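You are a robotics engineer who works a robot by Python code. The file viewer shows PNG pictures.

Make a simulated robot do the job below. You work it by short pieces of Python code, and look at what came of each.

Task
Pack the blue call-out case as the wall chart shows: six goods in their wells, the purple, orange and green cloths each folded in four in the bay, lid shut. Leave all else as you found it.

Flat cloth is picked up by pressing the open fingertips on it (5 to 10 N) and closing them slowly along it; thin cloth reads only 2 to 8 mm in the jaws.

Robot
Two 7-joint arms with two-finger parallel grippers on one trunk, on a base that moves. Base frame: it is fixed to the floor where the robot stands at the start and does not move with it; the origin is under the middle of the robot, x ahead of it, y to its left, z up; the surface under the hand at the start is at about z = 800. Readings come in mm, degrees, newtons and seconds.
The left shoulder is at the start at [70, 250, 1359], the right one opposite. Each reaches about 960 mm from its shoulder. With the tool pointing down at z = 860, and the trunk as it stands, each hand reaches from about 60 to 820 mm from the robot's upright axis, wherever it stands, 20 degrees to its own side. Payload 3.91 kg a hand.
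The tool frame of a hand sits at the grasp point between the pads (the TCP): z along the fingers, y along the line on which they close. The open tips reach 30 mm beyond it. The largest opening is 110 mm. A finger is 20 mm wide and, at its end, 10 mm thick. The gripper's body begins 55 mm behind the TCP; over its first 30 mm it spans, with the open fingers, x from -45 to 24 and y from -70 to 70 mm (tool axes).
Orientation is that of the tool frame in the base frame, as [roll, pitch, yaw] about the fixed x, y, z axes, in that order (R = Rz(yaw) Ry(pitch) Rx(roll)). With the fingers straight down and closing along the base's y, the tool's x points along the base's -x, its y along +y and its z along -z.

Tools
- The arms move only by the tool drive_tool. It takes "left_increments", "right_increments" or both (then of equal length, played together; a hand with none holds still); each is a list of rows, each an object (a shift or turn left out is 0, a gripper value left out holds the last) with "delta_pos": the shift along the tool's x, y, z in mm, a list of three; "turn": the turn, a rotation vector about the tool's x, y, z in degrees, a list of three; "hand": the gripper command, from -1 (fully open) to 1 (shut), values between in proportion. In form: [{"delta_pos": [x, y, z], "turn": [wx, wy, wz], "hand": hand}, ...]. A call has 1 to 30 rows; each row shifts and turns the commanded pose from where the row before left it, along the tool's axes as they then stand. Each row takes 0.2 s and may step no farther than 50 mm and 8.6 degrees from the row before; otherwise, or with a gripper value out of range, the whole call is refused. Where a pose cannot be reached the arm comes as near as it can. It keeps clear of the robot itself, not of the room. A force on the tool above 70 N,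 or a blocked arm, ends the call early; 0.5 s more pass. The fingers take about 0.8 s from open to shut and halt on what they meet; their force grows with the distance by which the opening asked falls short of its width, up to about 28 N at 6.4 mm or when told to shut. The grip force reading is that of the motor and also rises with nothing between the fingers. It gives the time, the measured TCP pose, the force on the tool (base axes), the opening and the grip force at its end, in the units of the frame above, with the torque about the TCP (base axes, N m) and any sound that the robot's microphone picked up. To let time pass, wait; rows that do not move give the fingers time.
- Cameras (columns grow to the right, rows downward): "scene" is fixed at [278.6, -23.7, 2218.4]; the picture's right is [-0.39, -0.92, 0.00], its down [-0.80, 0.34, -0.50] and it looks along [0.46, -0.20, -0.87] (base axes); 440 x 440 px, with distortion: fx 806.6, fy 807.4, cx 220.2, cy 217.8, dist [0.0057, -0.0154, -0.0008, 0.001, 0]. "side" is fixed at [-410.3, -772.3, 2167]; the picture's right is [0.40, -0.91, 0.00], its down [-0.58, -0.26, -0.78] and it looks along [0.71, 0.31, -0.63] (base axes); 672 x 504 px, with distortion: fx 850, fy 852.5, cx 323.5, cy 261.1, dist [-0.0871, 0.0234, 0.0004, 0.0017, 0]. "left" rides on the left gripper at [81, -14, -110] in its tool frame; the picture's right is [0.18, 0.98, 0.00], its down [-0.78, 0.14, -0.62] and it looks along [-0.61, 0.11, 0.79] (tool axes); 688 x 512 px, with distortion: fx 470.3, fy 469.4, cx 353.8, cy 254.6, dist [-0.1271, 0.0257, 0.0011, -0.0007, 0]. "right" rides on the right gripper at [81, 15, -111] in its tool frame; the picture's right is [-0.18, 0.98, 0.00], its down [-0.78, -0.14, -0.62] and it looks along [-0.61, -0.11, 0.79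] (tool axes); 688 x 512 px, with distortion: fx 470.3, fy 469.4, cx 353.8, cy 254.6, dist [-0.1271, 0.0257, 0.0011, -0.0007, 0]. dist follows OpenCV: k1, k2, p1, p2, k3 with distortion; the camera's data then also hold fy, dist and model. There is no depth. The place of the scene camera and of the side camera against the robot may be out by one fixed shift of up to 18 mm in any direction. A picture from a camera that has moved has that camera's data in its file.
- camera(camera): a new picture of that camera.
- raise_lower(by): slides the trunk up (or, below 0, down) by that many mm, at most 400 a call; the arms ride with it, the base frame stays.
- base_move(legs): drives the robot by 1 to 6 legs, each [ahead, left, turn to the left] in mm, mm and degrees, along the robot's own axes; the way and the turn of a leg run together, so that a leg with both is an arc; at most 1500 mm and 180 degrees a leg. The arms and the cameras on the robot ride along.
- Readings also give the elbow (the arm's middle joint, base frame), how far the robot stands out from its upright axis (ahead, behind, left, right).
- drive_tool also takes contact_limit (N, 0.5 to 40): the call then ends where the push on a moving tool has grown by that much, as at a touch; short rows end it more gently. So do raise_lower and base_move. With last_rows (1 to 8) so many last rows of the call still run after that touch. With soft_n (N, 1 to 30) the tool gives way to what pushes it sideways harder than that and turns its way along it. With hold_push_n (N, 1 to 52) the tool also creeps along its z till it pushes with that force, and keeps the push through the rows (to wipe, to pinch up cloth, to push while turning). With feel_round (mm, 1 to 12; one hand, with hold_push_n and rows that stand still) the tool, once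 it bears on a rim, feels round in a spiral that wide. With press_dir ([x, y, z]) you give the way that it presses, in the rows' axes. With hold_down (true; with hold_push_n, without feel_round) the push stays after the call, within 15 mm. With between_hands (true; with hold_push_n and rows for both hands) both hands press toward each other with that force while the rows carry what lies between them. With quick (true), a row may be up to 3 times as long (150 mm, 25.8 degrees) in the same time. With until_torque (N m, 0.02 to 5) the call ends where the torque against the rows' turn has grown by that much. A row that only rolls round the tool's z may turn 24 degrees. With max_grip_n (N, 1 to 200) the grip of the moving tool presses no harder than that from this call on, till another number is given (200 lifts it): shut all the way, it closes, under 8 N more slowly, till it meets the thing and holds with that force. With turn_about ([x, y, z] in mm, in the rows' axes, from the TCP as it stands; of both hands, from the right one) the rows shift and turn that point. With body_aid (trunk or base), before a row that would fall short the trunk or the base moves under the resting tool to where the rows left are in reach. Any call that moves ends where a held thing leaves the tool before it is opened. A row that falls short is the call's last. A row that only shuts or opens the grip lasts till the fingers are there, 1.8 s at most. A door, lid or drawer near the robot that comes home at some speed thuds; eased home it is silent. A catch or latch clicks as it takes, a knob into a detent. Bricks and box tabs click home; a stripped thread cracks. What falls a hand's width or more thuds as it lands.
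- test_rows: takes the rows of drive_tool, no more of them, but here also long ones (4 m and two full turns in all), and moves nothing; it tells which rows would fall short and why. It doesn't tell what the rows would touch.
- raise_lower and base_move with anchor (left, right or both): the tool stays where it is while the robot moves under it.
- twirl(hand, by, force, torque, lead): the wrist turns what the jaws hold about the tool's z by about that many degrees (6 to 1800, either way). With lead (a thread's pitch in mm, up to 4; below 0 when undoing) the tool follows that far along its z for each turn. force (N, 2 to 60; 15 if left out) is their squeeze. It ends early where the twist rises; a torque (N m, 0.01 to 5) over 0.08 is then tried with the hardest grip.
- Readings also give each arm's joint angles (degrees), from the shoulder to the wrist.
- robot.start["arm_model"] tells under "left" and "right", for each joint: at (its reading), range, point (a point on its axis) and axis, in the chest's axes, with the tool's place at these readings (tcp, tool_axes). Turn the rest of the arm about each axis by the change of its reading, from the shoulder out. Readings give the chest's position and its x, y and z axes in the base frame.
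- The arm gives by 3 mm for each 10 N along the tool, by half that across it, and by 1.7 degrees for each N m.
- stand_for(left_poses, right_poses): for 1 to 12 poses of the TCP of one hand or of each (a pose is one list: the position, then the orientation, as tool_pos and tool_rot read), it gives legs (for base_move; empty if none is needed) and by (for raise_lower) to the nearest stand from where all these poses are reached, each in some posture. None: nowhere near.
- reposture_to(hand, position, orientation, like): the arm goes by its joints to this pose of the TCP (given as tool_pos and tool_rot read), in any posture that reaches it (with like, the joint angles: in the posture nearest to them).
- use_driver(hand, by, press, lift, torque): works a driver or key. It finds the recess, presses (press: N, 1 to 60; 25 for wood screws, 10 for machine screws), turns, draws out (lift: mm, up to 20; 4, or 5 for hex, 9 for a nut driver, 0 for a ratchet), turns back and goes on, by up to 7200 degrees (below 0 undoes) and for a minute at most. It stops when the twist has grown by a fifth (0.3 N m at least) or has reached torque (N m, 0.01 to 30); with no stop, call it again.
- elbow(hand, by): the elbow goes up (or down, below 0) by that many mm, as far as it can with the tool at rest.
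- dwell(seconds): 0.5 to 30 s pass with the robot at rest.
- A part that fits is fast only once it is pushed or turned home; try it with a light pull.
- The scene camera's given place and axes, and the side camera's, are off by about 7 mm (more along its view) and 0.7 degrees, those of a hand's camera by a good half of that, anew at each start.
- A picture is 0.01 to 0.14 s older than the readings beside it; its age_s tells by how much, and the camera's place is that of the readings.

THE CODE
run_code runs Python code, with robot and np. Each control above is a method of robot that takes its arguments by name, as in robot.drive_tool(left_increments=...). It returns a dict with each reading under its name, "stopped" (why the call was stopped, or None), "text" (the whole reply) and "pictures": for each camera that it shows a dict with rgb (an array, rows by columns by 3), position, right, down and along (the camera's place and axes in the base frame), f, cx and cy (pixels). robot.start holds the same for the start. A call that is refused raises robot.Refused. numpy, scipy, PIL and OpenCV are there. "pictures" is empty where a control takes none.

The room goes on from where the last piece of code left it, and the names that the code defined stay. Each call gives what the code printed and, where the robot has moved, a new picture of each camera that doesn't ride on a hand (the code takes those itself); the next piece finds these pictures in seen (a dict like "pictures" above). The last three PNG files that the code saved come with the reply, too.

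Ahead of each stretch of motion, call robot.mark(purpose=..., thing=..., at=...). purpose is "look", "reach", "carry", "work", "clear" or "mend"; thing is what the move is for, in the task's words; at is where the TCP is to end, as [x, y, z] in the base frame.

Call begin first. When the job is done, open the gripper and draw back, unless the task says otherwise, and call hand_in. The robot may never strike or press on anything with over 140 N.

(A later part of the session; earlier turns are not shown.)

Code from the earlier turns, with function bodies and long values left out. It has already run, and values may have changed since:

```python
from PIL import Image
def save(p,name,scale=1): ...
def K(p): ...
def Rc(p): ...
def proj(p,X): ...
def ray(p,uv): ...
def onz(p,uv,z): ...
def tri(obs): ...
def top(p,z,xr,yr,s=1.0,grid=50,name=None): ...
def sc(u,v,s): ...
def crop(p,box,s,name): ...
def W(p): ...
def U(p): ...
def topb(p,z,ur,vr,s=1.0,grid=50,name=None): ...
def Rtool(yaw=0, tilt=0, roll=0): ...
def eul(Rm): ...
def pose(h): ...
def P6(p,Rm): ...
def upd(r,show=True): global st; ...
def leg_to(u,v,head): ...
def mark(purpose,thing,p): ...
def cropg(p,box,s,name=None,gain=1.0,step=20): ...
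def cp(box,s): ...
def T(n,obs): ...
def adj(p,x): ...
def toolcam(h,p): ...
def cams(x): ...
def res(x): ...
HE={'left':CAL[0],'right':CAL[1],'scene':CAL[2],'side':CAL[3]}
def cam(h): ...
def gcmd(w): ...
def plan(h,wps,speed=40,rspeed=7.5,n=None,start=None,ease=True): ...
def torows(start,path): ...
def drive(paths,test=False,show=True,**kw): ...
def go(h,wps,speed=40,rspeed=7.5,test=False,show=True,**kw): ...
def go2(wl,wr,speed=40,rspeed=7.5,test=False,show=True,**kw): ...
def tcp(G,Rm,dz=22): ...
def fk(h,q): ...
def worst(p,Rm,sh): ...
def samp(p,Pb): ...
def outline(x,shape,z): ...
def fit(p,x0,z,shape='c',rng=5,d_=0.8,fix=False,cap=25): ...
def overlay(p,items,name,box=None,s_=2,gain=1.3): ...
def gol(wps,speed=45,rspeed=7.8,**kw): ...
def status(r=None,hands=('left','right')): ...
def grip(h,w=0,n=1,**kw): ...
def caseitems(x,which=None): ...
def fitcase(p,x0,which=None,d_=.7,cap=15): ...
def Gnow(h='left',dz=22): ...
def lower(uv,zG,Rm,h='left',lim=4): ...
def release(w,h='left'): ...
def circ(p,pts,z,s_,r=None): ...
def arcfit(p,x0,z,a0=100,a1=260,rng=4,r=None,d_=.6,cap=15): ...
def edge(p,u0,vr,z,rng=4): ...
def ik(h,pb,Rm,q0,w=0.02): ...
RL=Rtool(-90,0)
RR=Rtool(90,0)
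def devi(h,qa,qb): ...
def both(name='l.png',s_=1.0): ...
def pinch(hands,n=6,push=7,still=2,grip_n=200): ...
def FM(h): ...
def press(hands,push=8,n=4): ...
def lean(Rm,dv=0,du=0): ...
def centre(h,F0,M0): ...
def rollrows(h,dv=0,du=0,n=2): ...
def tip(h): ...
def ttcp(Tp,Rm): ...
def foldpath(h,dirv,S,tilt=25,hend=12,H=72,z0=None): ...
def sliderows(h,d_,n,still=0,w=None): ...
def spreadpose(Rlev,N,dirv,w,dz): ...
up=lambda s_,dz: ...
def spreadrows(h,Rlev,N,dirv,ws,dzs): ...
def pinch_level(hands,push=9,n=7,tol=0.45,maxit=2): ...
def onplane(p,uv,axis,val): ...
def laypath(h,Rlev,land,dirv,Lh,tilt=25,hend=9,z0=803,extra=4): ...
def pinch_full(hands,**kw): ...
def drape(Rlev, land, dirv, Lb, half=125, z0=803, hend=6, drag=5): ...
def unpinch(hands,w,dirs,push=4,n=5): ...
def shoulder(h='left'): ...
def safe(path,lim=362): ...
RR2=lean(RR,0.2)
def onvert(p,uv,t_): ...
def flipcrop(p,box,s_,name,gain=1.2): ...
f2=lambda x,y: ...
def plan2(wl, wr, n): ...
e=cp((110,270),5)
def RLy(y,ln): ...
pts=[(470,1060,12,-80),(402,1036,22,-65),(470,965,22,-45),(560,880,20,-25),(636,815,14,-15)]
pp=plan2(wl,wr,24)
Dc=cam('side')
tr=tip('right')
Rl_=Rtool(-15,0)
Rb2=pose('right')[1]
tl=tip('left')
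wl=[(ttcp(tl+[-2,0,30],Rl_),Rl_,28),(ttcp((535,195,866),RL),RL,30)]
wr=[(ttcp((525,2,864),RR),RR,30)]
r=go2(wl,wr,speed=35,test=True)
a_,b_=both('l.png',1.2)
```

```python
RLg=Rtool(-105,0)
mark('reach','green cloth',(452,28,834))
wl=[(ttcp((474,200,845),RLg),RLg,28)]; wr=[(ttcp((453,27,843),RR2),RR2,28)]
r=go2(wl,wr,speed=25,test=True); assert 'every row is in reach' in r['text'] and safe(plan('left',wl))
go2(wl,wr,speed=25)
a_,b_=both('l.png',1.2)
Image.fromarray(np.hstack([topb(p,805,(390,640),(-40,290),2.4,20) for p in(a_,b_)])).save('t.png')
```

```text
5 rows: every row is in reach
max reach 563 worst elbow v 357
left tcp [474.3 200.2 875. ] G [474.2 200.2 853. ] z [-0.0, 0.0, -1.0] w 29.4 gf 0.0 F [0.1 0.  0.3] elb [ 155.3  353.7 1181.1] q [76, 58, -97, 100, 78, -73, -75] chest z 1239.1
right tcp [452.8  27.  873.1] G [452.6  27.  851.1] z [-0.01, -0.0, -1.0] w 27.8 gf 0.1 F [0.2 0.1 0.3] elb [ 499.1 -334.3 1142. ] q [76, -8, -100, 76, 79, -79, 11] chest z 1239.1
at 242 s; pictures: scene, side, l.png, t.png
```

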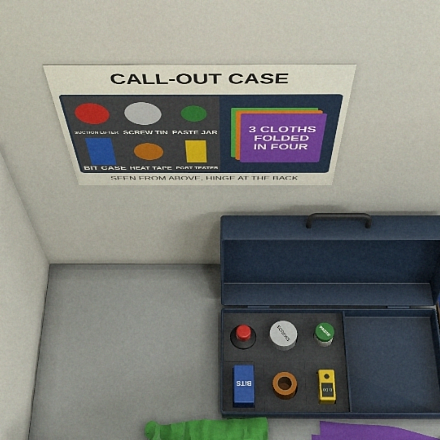

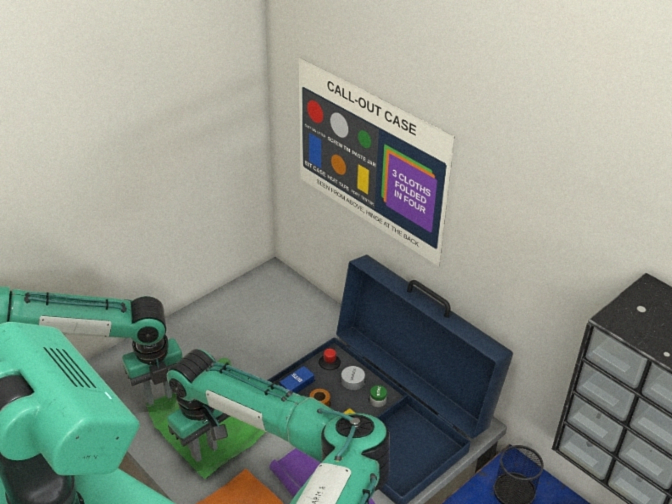

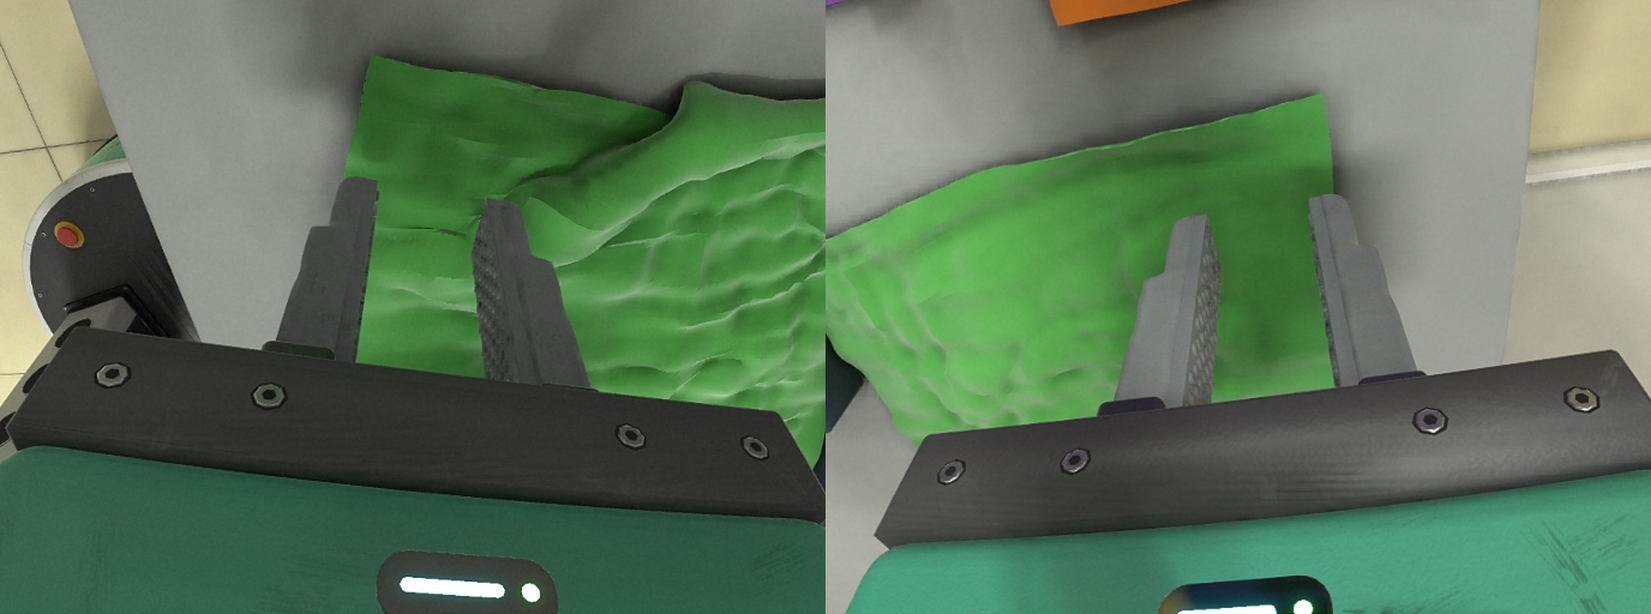

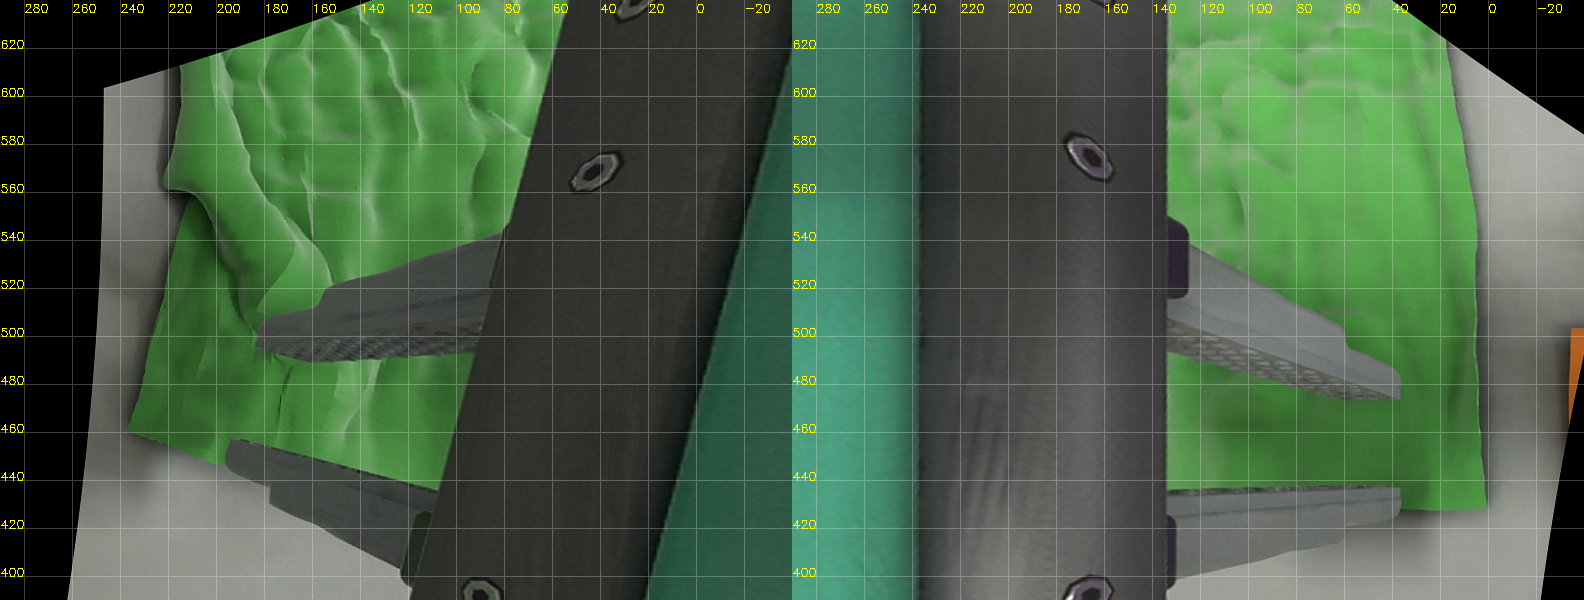

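```python
RLg=Rtool(-108,0)
wl=[(ttcp((473,207,806),RLg),RLg,26)]; wr=[(ttcp((450,24,803.5),RR2),RR2,26)]
assert safe(plan('left',wl))
go2(wl,wr,speed=18,show=False)
mark('work','green cloth',(450,24,831))
pinch_full(['left','right'],push=8)
a_,b_=both('l.png',1.2)
```

```text
max reach 544 worst elbow v 355
left tcp [473.2 207.4 833.8] G [473.3 207.3 811.8] z [0.0, -0.0, -1.0] w 26.2 gf 0.1 F [-1.   0.8  9.4] elb [ 160.3  349.4 1168.1] q [73, 57, -99, 96, 77, -68, -80] chest z 1240.0
right tcp [450.1  24.9 830.5] G [449.9  25.  808.5] z [-0.01, 0.01, -1.0] w 25.0 gf 0.8 F [-1.  -1.3  9.9] elb [ 491.1 -333.6 1117. ] q [72, -9, -102, 73, 76, -76, 10] chest z 1240.0
left load centre along y 7.6 of 16.0 fz 9.4
right load centre along y 4.4 of 16.0 fz 9.4
left tcp [473.6 207.  833.9] G [473.8 206.9 811.9] z [0.01, -0.0, -1.0] w 2.2 gf 27.9 F [-1.5  0.4  9.2] elb [ 158.9  349.9 1168. ] q [73, 57, -99, 97, 77, -68, -80] chest z 1239.9
right tcp [450.4  24.9 830.5] G [450.3  24.9 808.5] z [-0.01, 0.0, -1.0] w 2.2 gf 27.0 F [-0.9 -0.4  8.2] elb [ 490.9 -333.7 1116.1] q [72, -9, -102, 73, 76, -76, 10] chest z 1239.9
at 248 s; pictures: scene, side, l.png
```

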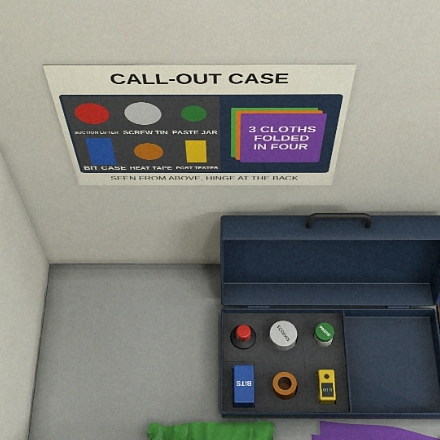

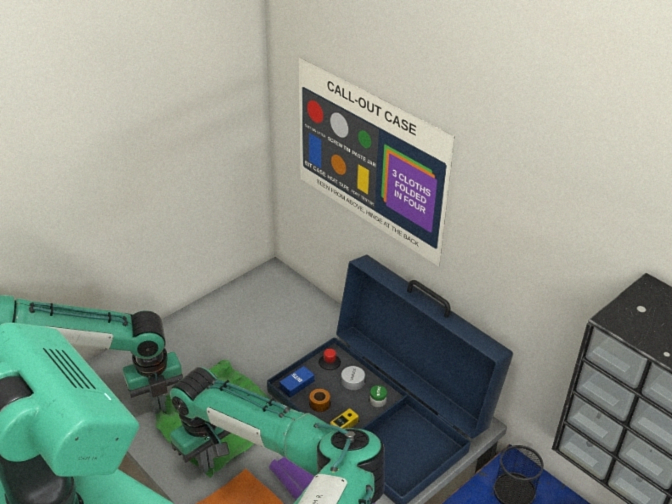

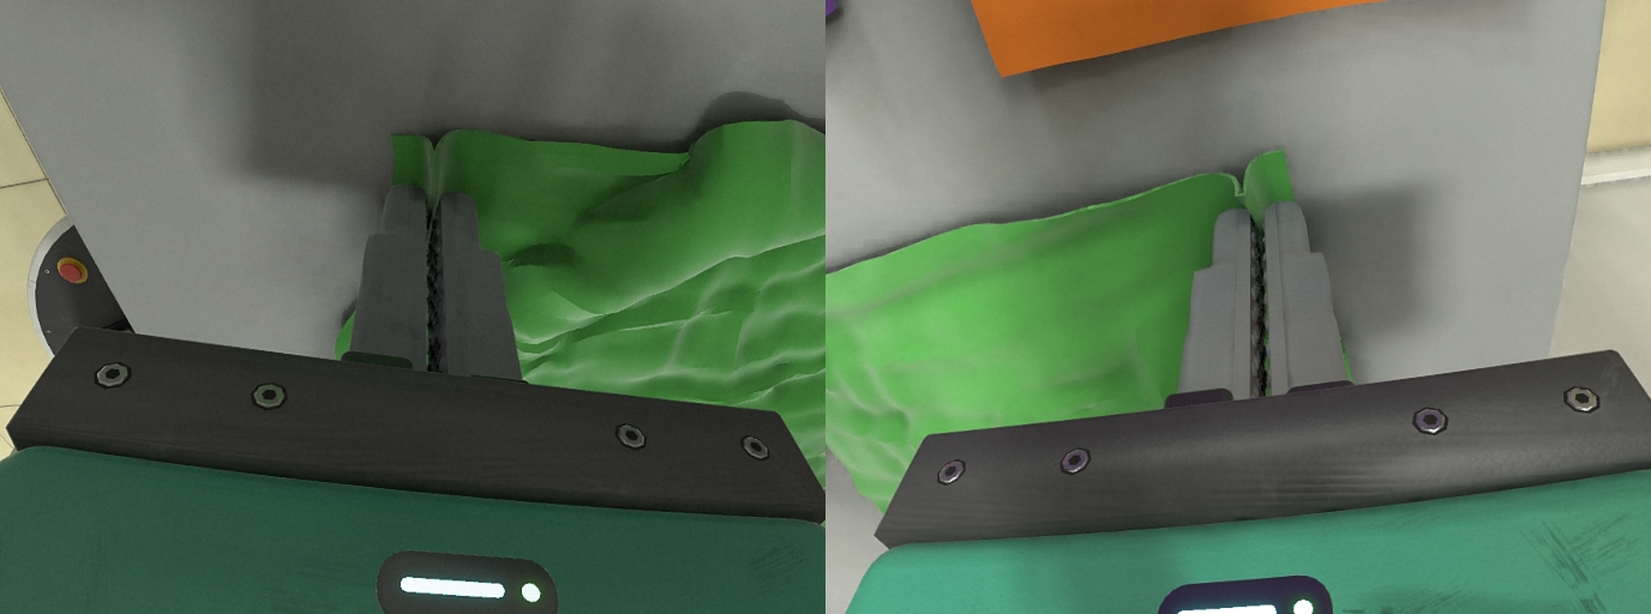

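```python
import inspect
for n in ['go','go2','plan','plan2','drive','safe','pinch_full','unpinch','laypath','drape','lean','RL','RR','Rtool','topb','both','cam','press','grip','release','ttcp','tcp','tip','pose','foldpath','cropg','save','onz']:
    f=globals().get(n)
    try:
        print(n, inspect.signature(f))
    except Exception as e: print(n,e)
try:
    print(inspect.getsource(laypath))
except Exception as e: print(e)
status()
p=cam('side'); q=cam('scene')
from PIL import Image
Image.fromarray(p['rgb']).resize((1344,1008),Image.LANCZOS).save('side.png')
Image.fromarray(q['rgb']).resize((1100,1100),Image.LANCZOS).save('scene.png')
```

```text
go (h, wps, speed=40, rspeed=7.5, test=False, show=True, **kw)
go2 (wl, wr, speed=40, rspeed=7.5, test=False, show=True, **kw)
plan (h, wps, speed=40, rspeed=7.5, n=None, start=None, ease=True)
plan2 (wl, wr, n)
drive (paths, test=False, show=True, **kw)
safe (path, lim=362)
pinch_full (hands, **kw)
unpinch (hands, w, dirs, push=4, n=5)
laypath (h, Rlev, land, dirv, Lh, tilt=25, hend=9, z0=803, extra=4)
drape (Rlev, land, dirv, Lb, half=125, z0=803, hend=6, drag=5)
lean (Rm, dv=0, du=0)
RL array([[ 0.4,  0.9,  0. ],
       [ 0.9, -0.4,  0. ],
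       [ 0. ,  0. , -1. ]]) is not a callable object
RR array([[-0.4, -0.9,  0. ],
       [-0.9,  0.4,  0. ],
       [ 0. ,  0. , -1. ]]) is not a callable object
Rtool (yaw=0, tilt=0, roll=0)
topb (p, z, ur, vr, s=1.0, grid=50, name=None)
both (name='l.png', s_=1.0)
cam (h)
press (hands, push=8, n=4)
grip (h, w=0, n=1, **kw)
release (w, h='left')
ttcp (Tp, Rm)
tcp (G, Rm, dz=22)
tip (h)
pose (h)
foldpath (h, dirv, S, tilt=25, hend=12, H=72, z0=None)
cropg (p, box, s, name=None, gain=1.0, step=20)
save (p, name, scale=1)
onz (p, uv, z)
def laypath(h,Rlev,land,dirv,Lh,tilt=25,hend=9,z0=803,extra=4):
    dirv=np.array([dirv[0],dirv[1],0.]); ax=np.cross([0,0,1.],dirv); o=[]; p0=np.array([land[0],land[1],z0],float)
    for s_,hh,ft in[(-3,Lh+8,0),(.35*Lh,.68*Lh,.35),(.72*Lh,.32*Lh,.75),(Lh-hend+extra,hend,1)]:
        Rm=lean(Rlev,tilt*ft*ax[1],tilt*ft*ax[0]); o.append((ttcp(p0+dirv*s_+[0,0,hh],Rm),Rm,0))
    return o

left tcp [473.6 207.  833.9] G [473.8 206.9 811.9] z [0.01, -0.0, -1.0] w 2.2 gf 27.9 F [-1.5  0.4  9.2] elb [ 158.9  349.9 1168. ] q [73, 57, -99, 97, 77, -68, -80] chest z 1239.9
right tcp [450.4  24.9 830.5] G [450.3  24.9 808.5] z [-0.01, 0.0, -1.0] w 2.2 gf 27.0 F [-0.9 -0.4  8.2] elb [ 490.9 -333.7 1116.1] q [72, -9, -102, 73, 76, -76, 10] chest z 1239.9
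at 248 s; pictures: side.png, scene.png
```

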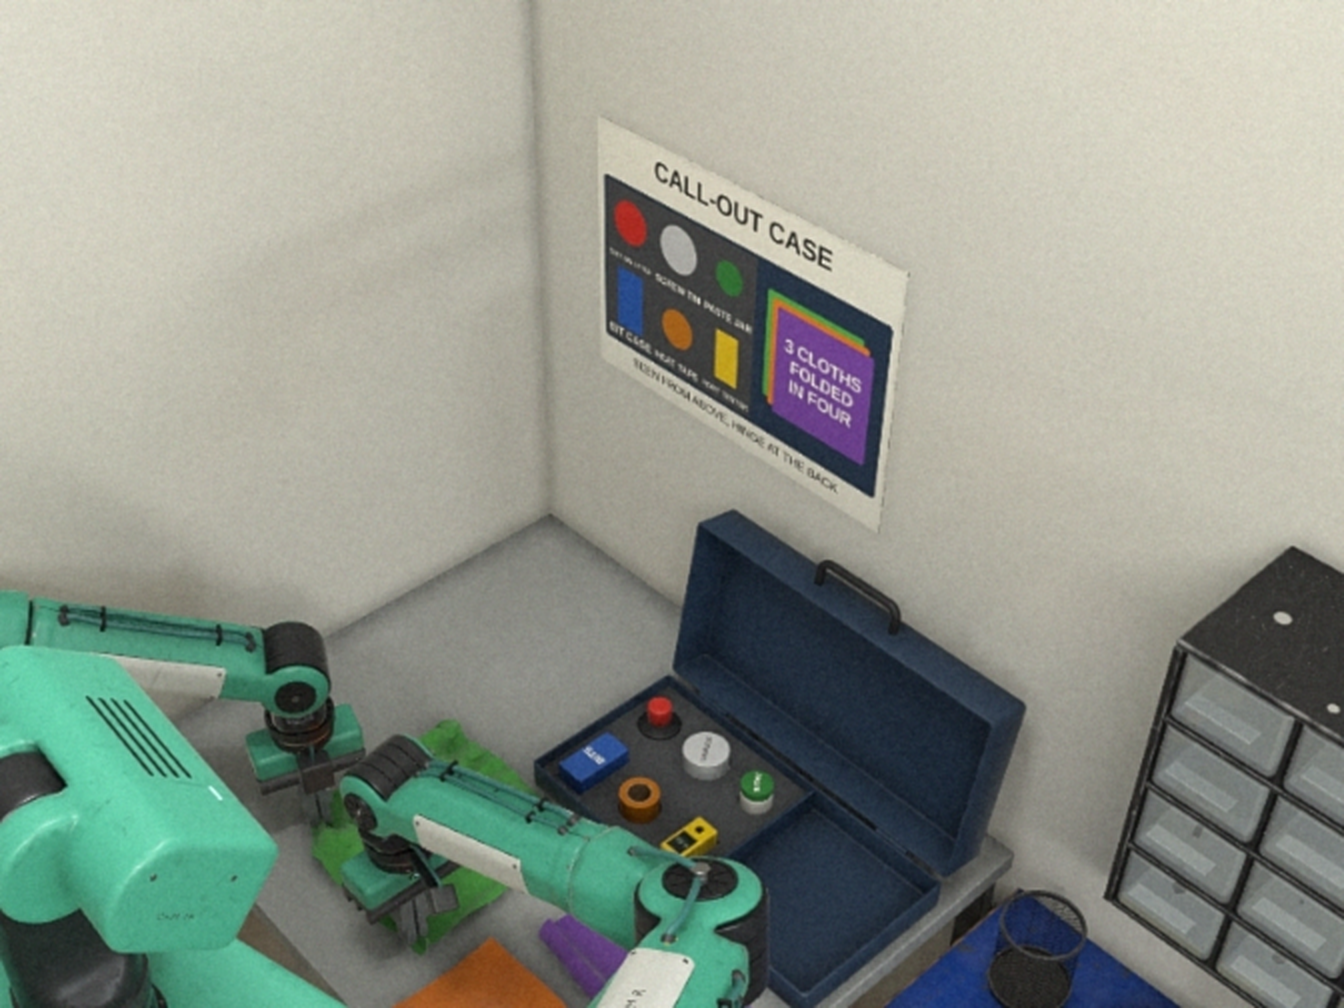

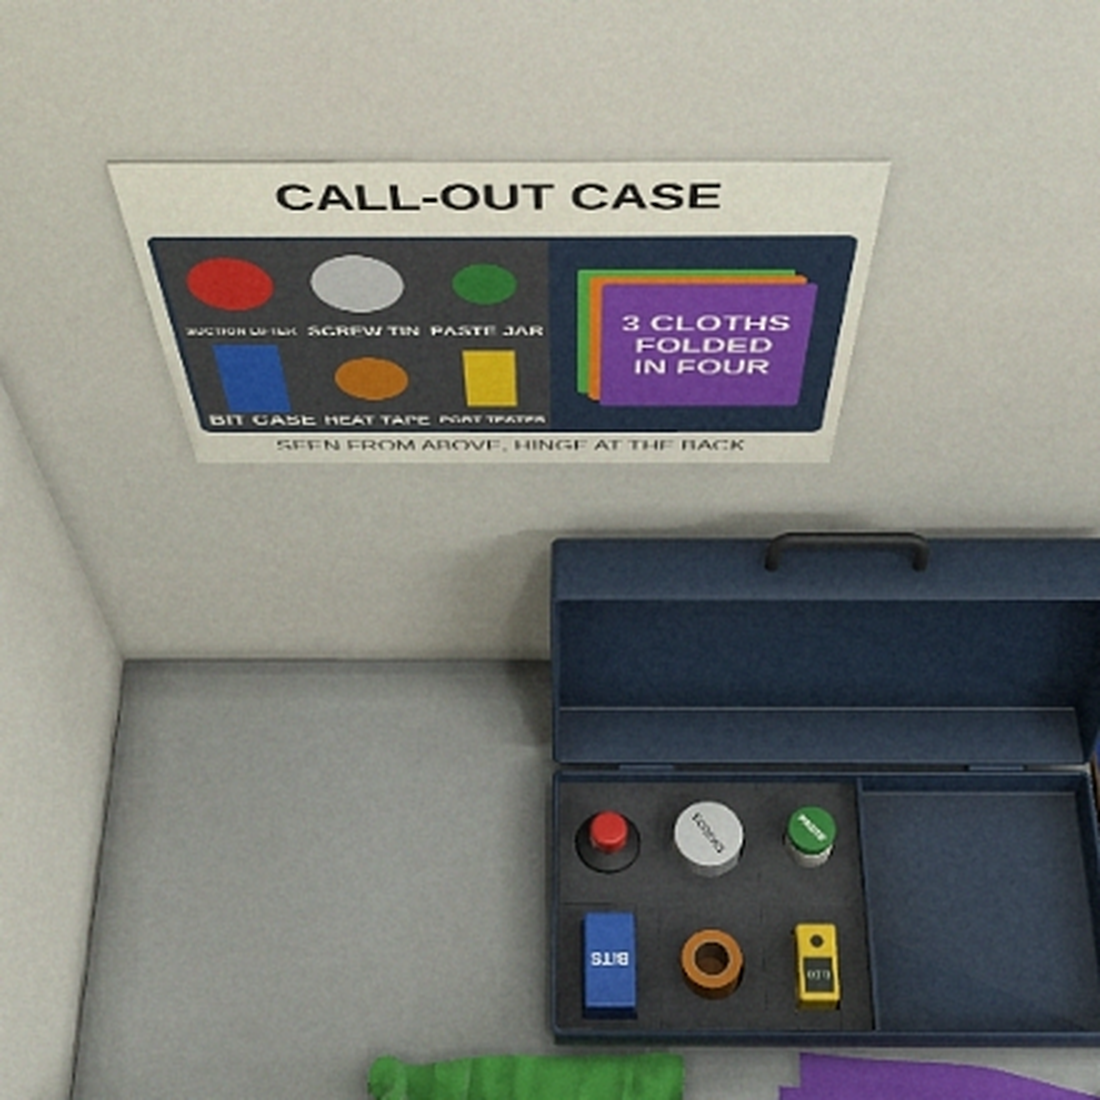

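```python
print(both('l.png'))
```

```text
({'position': array([556.4,  72.3, 945.9]), 'right': array([ 0.9, -0.5,  0. ]), 'down': array([-0.4, -0.7,  0.6]), 'along': array([-0.3, -0.5, -0.8]), 'f': 470.3, 'cx': 353.8, 'cy': 254.6, 'fy': 469.4, 'dist': array([-0.1,  0. ,  0. , -0. ,  0. ]), 'model': 'radial', 'age_s': 0.029, 'rgb': array([[[134, 136, 128],
        [133, 136, 128],
        [136, 139, 129],
        ...,
        [129, 132, 124],
        [128, 132, 122],
        [126, 131, 123]],

       [[136, 137, 129],
        [135, 136, 128],
        [135, 137, 129],
        ...,
        [129, 131, 124],
        [129, 132, 124],
        [128, 131, 123]],

       [[135, 136, 127],
        [135, 136, 128],
        [134, 135, 128],
        ...,
        [129, 132, 124],
        [130, 132, 124],
        [131, 133, 125]],

       ...,

       [[ 54,  94,  74],
        [ 53,  93,  74],
        [ 55,  95,  75],
        ...,
        [ 43,  86,  67],
        [ 44,  87,  68],
        [ 46,  89,  69]],

       [[ 53,  93,  73],
        [ 53,  94,  72],
        [ 52,  93,  72],
        ...,
        [ 42,  87,  67],
        [ 45,  88,  69],
        [ 46,  88,  69]],

       [[ 54,  95,  74],
        [ 51,  93,  72],
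        [ 49,  92,  71],
        ...,
        [ 41,  84,  65],
        [ 44,  87,  68],
        [ 45,  90,  68]]], shape=(512, 688, 3), dtype=uint8)}, {'position': array([ 379.4, -227.5,  940.3]), 'right': array([-0.8,  0.6,  0. ]), 'down': array([0.4, 0.7, 0.6]), 'along': array([ 0.3,  0.5, -0.8]), 'f': 470.3, 'cx': 353.8, 'cy': 254.6, 'fy': 469.4, 'dist': array([-0.1,  0. ,  0. , -0. ,  0. ]), 'model': 'radial', 'age_s': 0.018, 'rgb': array([[[ 84,  55, 107],
        [ 87,  58, 108],
        [ 86,  58, 107],
        ...,
        [203, 193, 152],
        [201, 192, 151],
        [200, 192, 150]],

       [[ 84,  54, 106],
        [ 85,  55, 107],
        [ 84,  54, 105],
        ...,
        [202, 192, 151],
        [201, 192, 151],
        [202, 193, 151]],

       [[ 86,  55, 108],
        [ 85,  55, 107],
        [ 83,  54, 106],
        ...,
        [201, 190, 150],
        [200, 191, 149],
        [201, 192, 150]],

       ...,

       [[177, 178, 170],
        [177, 179, 170],
        [177, 179, 171],
        ...,
        [ 67, 135, 105],
        [ 69, 136, 106],
        [ 71, 139, 108]],

       [[178, 178, 170],
        [179, 180, 172],
        [178, 180, 172],
        ...,
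        [ 69, 136, 106],
        [ 69, 136, 105],
        [ 69, 137, 106]],

       [[178, 178, 171],
        [180, 180, 172],
        [178, 179, 170],
        ...,
        [ 72, 139, 110],
        [ 71, 139, 108],
        [ 68, 135, 105]]], shape=(512, 688, 3), dtype=uint8)})
at 248 s; pictures: l.png
```

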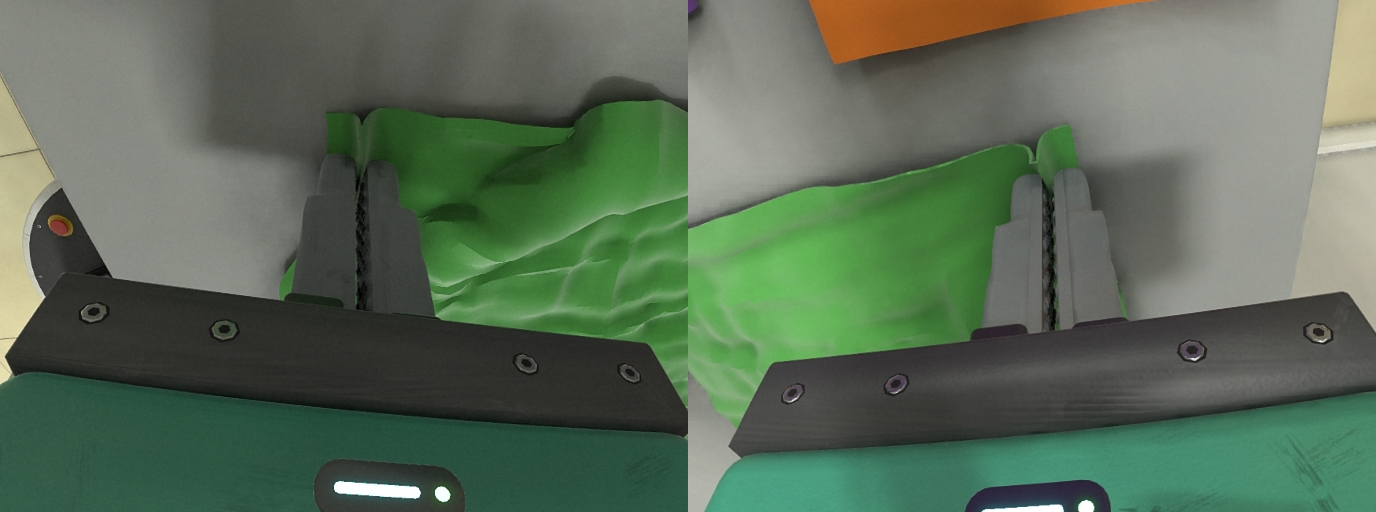

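```python
pl=U(pose('left')[0]); pr=U(pose('right')[0])
for vl in (200,195,190):
    wl=[(pl+[6,0,22],Rtool(-106)),(np.array([520,vl+3,950.]),Rtool(-97)),(np.array([548,vl,1068.]),RL)]
    wr=[(pr+[8,0,22],RR),(np.array([508,vl+3-185,947.]),RR),(np.array([540,vl-188,1065.]),RR)]
    P=plan2(wl,wr,10); safe(P['left'])
drive(P,test=True)
```

```text
max reach 568 worst elbow v 352
max reach 566 worst elbow v 352
max reach 564 worst elbow v 352
10 rows: every row is in reach
at 248 s; pictures: scene, side
```

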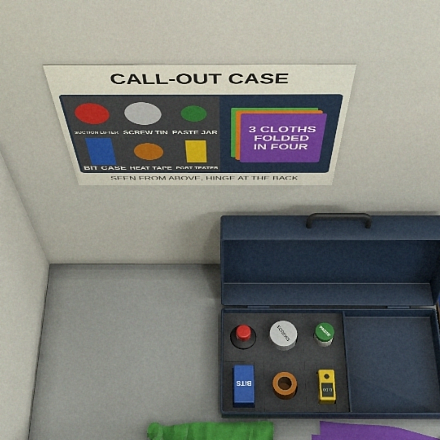

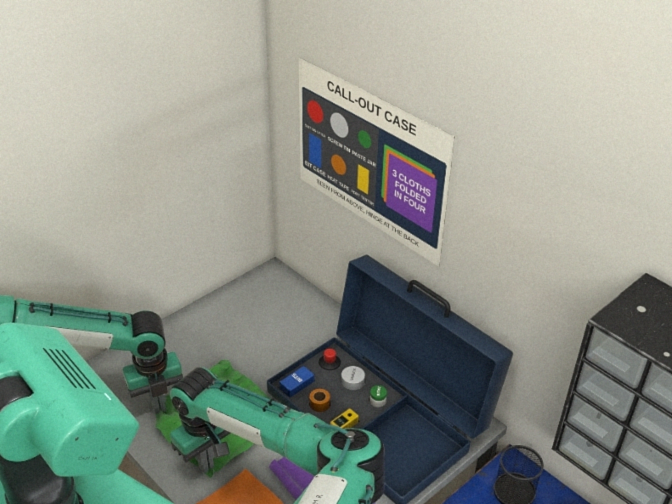

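```python
vl=198
wl=[(pl+[6,0,22],Rtool(-106)),(np.array([520,vl+3,950.]),Rtool(-97)),(np.array([548,vl,1068.]),RL)]
wr=[(pr+[8,0,22],RR),(np.array([508,vl+3-185,947.]),RR),(np.array([540,vl-188,1065.]),RR)]
P=plan2(wl,wr,11); assert safe(P['left'])
mark('work','green cloth',(544,104,1066))
drive(P)
_=both('l.png')
p=cam('side'); cropg(p,(100,260,340,500),4,'side.png');
```

```text
max reach 567 worst elbow v 352
left tcp [ 549.   196.6 1064.4] G [ 548.8  196.6 1042.4] z [-0.01, 0.0, -1.0] w 2.2 gf 28.1 F [ 0.2 -0.4  0.1] elb [ 204.5  337.8 1247. ] q [92, 52, -90, 92, 91, -92, -64] chest z 1239.5
right tcp [ 539.4    9.1 1061.7] G [ 539.3    9.2 1039.7] z [-0.0, 0.0, -1.0] w 2.2 gf 27.7 F [ 0.1 -0.2  0.2] elb [ 525.6 -365.5 1245.1] q [91, -3, -89, 74, 90, -91, 2] chest z 1239.5
at 252 s; pictures: scene, side, l.png, side.png
```

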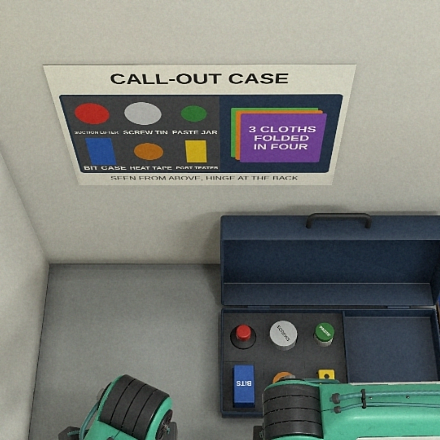

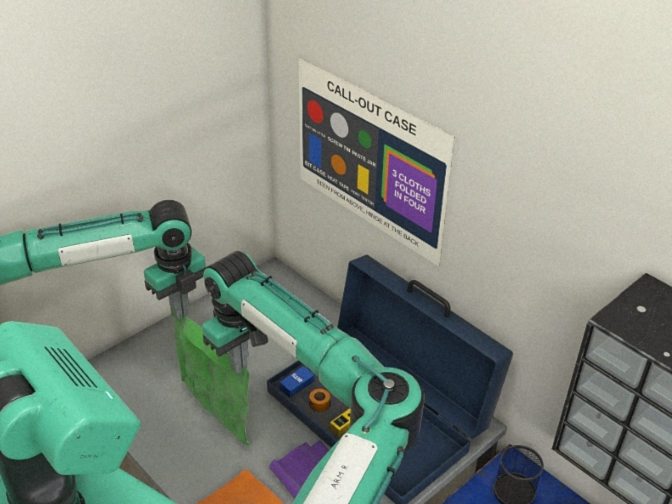

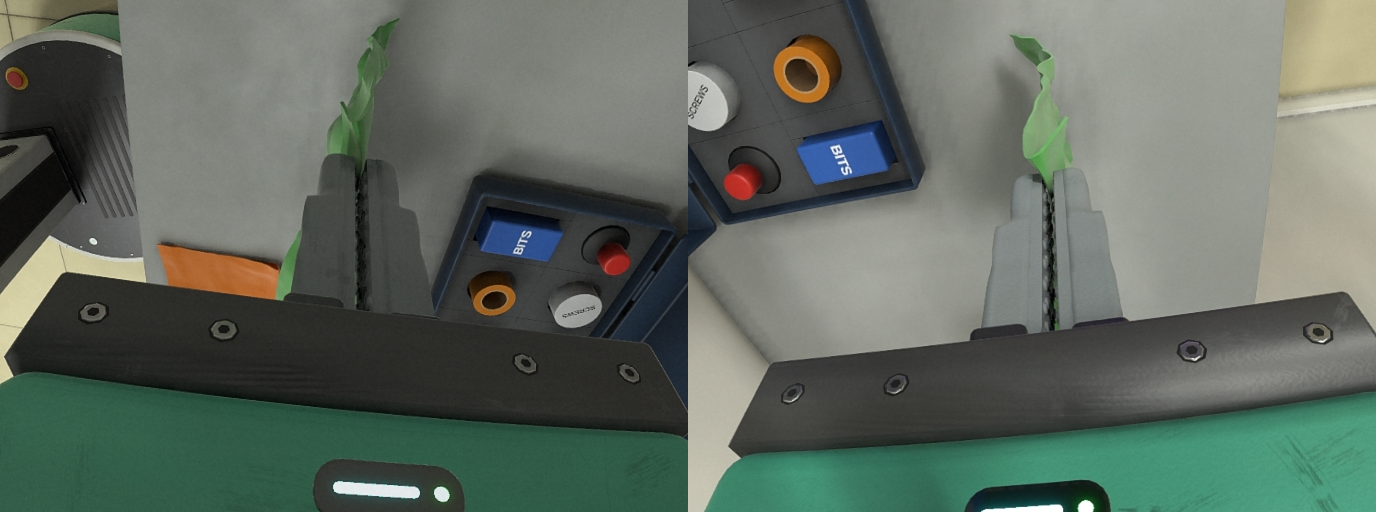

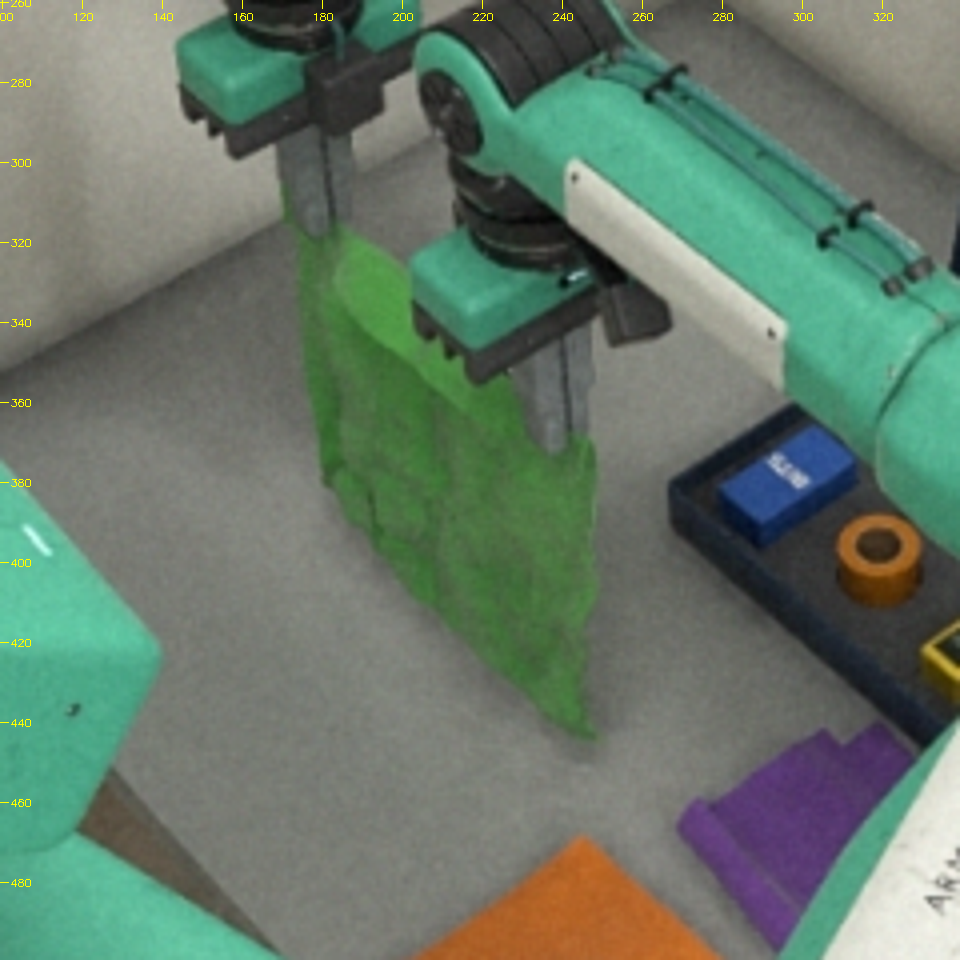

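```python
a,b=both('l.png')
ps=cam('side')
print(HE.keys())
T('BL',[(a,(398,19)),(ps,(181,380))]); T('BR',[(b,(322,35)),(ps,(248.5,444))])
print(tip('left'),tip('right'))
im=np.hstack([cropg(a,(270,0,450,330),3),cropg(b,(270,0,450,330),3)]); Image.fromarray(im).save('l.png')
```

```text
dict_keys(['left', 'right', 'scene', 'side'])
BL [559.2 222.2 825.4] [18.2, 18.2]
BR [558.9   7.  800.8] [8.5, 8.5]
[ 548.8  196.6 1034.4] [ 539.3    9.2 1031.7]
at 254 s; pictures: l.png
```

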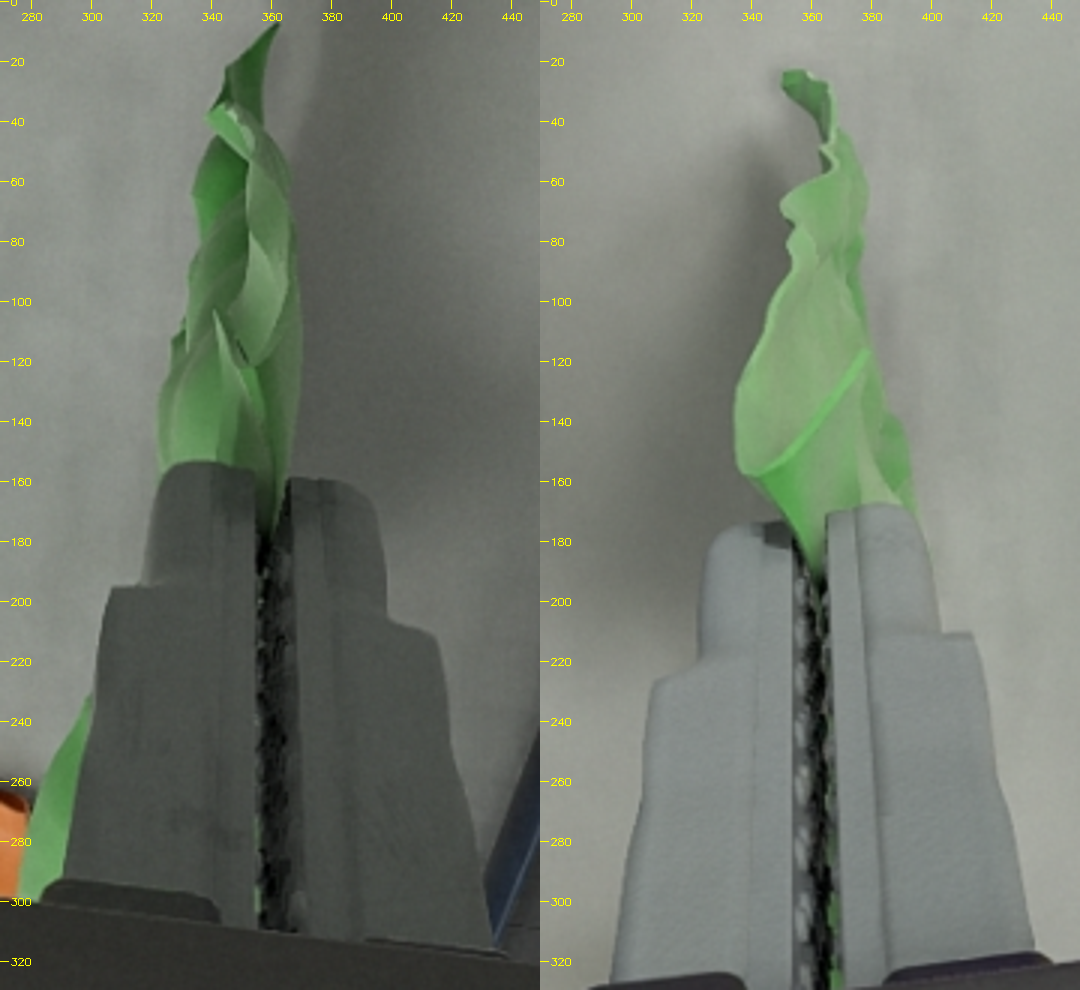

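```python
import time; time.sleep(2)
a,b=both('l.png'); ps=cam('side')
im=np.hstack([cropg(a,(270,0,450,200),3),cropg(b,(270,0,450,200),3)]); Image.fromarray(im).save('l.png')
cropg(ps,(150,290,290,460),6,'side.png');
```

```text
at 254 s; pictures: l.png, side.png
```

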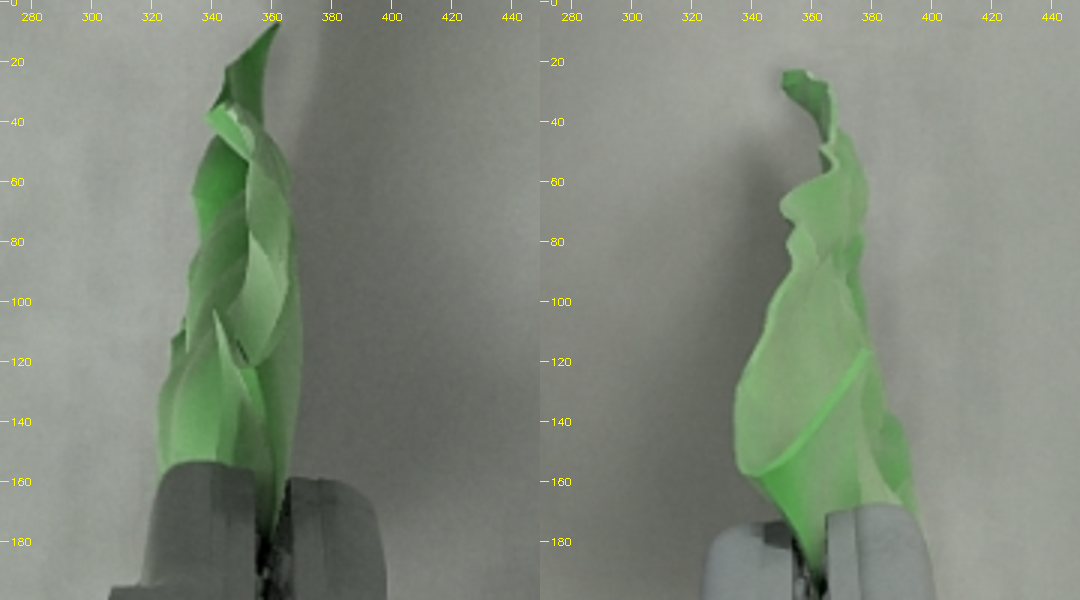

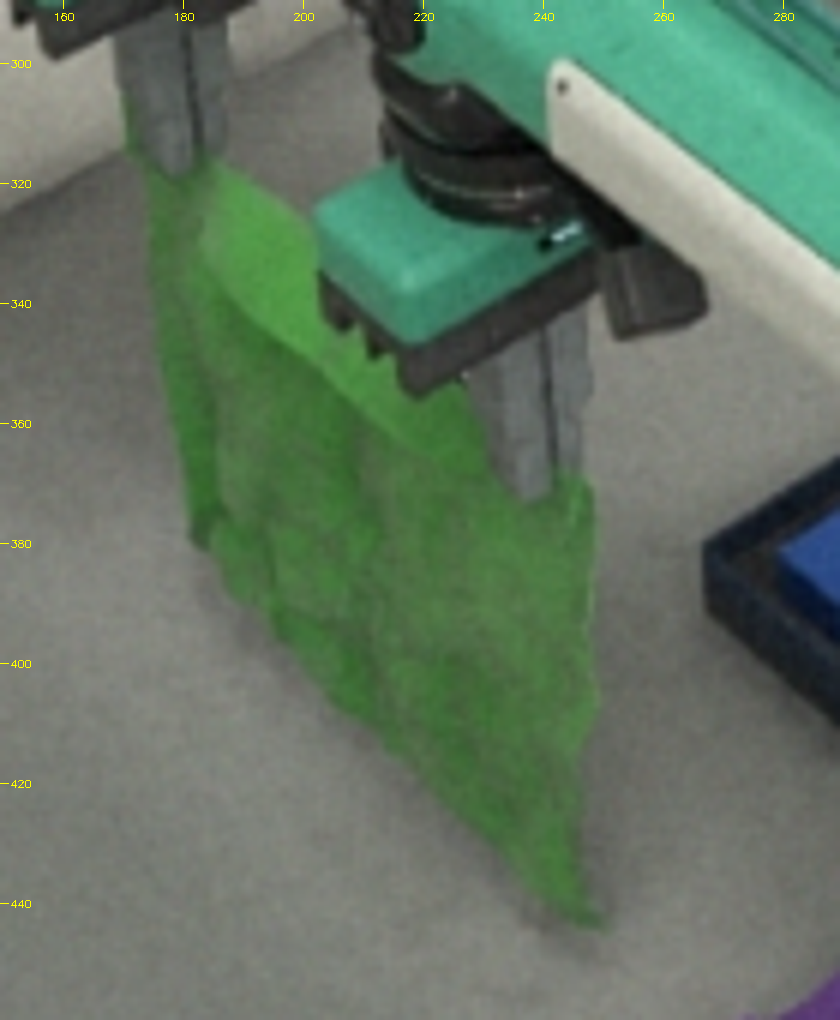

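```python
T('BL',[(a,(362,7)),(ps,(181.5,380))]); T('BR',[(b,(351,24)),(ps,(250.5,443.5))])
for uv in [(181.5,380),(195,396),(210,410),(225,424),(238,438),(250.5,443.5),(183,330),(190,342),(200,349),(215,361),(228,370)]:
    print(uv,onplane(ps,uv,0,548))
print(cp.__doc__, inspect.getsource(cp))
```

```text
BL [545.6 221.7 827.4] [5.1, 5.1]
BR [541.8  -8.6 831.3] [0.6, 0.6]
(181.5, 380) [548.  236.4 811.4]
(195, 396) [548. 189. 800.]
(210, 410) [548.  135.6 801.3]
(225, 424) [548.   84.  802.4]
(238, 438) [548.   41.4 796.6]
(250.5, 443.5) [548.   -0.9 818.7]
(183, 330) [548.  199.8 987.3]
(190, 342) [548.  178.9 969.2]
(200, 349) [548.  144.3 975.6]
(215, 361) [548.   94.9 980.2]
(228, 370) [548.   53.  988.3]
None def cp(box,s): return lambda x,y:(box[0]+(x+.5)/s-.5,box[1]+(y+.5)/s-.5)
at 254 s; pictures: none, as the robot has not moved
```

```python
wl=drape(RL,(442,197),(1,0),214,z0=804,hend=9,drag=6); wr=drape(RR,(434,9),(1,0),214,z0=801,hend=9,drag=6)
for x,y in zip(wl,wr): print(x[0],y[0])
P=plan2(wl[:1],wr[:1],9); assert safe(P['left'])
print(safe([(W(w[0]),w[1],0) for w in wl]))
mark('work','green cloth',(wl[-1][0]+wr[-1][0])/2)
drive(P)
time.sleep(1.5)
P=plan2(wl[1:],wr[1:],20); assert safe(P['left'])
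drive(P)
a,b=both('l.png')
ps=cam('side'); cropg(ps,(100,330,300,504),5,'side.png');
```

```text
[ 434.  197. 1056.] [ 426.    9. 1053.]
[ 479.8  197.  1006.8] [ 471.8    9.  1003.8]
[529.8 197.  958. ] [521.8   9.  955. ]
[570. 197. 925.] [562.   9. 922.]
[527.  197.  910.5] [519.    9.  907.5]
[494.  197.  880.3] [486.    9.  877.3]
[479. 197. 843.] [471.   9. 840.]
max reach 559 worst elbow v 375
Traceback (most recent call last):
  File "code107", line 3, in <module>
    P=plan2(wl[:1],wr[:1],9); assert safe(P['left'])
                                     ~~~~^^^^^^^^^^^
AssertionError
at 254 s; pictures: none, as the robot has not moved
```

```python
sh=shoulder(); print(sh,shoulder('right'))
for u in (450,470,490,510):
    print(u,[worst(np.array([u,v,1056.]),RL,sh)[1] for v in (197,190,183,175)])
```

```text
[  25.6  -16.6 1238.8] [ 150.3 -500.7 1239.7]
450 [372, 371, 370, 369]
470 [367, 366, 365, 364]
490 [361, 360, 359, 358]
510 [355, 354, 353, 351]
at 254 s; pictures: none, as the robot has not moved
```

```python
def drape_l(Rlev,land,dirv,Lb,leans,**kw):
    o=drape(Rlev,land,dirv,Lb,**kw); out=[]
    for (p_,R_,w_),l_ in zip(o,leans):
        tp=p_+30*U(R_[:,2]); Rm=lean(Rlev,l_,0); out.append((ttcp(tp,Rm),Rm,0))
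    return out
ls=[16,10,4,0,0,0,0]
wl=drape_l(RL,(452,197),(1,0),214,ls,z0=804,hend=9,drag=6); wr=drape_l(RR,(444,9),(1,0),214,ls,z0=801,hend=9,drag=6)
P=plan2(wl[:1],wr[:1],8); assert safe(P['left'])
assert safe([(W(w[0]),w[1],0) for w in wl])
mark('work','green cloth',(wl[-1][0]+wr[-1][0])/2)
drive(P)
time.sleep(1.5)
P=plan2(wl[1:],wr[1:],20); assert safe(P['left'])
drive(P)
a,b=both('l.png')
ps=cam('side'); cropg(ps,(100,330,300,504),5,'side.png');
```

```text
max reach 563 worst elbow v 357
max reach 607 worst elbow v 357
left tcp [ 452.3  197.2 1054.2] G [ 446.2  197.3 1033.1] z [-0.28, 0.0, -0.96] w 2.2 gf 27.7 F [ 0.5 -0.1  0.4] elb [ 167.1  354.3 1245. ] q [91, 58, -92, 101, 98, -103, -60] chest z 1240.5
right tcp [ 444.6    9.5 1051.6] G [ 438.6    9.5 1030.4] z [-0.27, -0.0, -0.96] w 2.2 gf 27.8 F [ 0.2 -0.3  0.2] elb [ 522.9 -362.4 1204.9] q [84, -4, -84, 80, 99, -93, 9] chest z 1240.5
max reach 607 worst elbow v 355
left tcp [490.2 197.3 842.7] G [490.3 197.2 820.7] z [0.0, -0.0, -1.0] w 2.2 gf 27.8 F [ 0.7 -0.3  0.1] elb [ 172.5  343.9 1165.1] q [73, 55, -97, 96, 77, -70, -61] chest z 1240.0
right tcp [481.1   9.5 839.5] G [481.    9.4 817.5] z [-0.0, -0.0, -1.0] w 2.2 gf 27.5 F [0.1 0.  0.4] elb [ 501.2 -351.9 1121. ] q [73, -6, -101, 73, 76, -77, 7] chest z 1240.0
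at 262 s; pictures: scene, side, l.png, side.png
```

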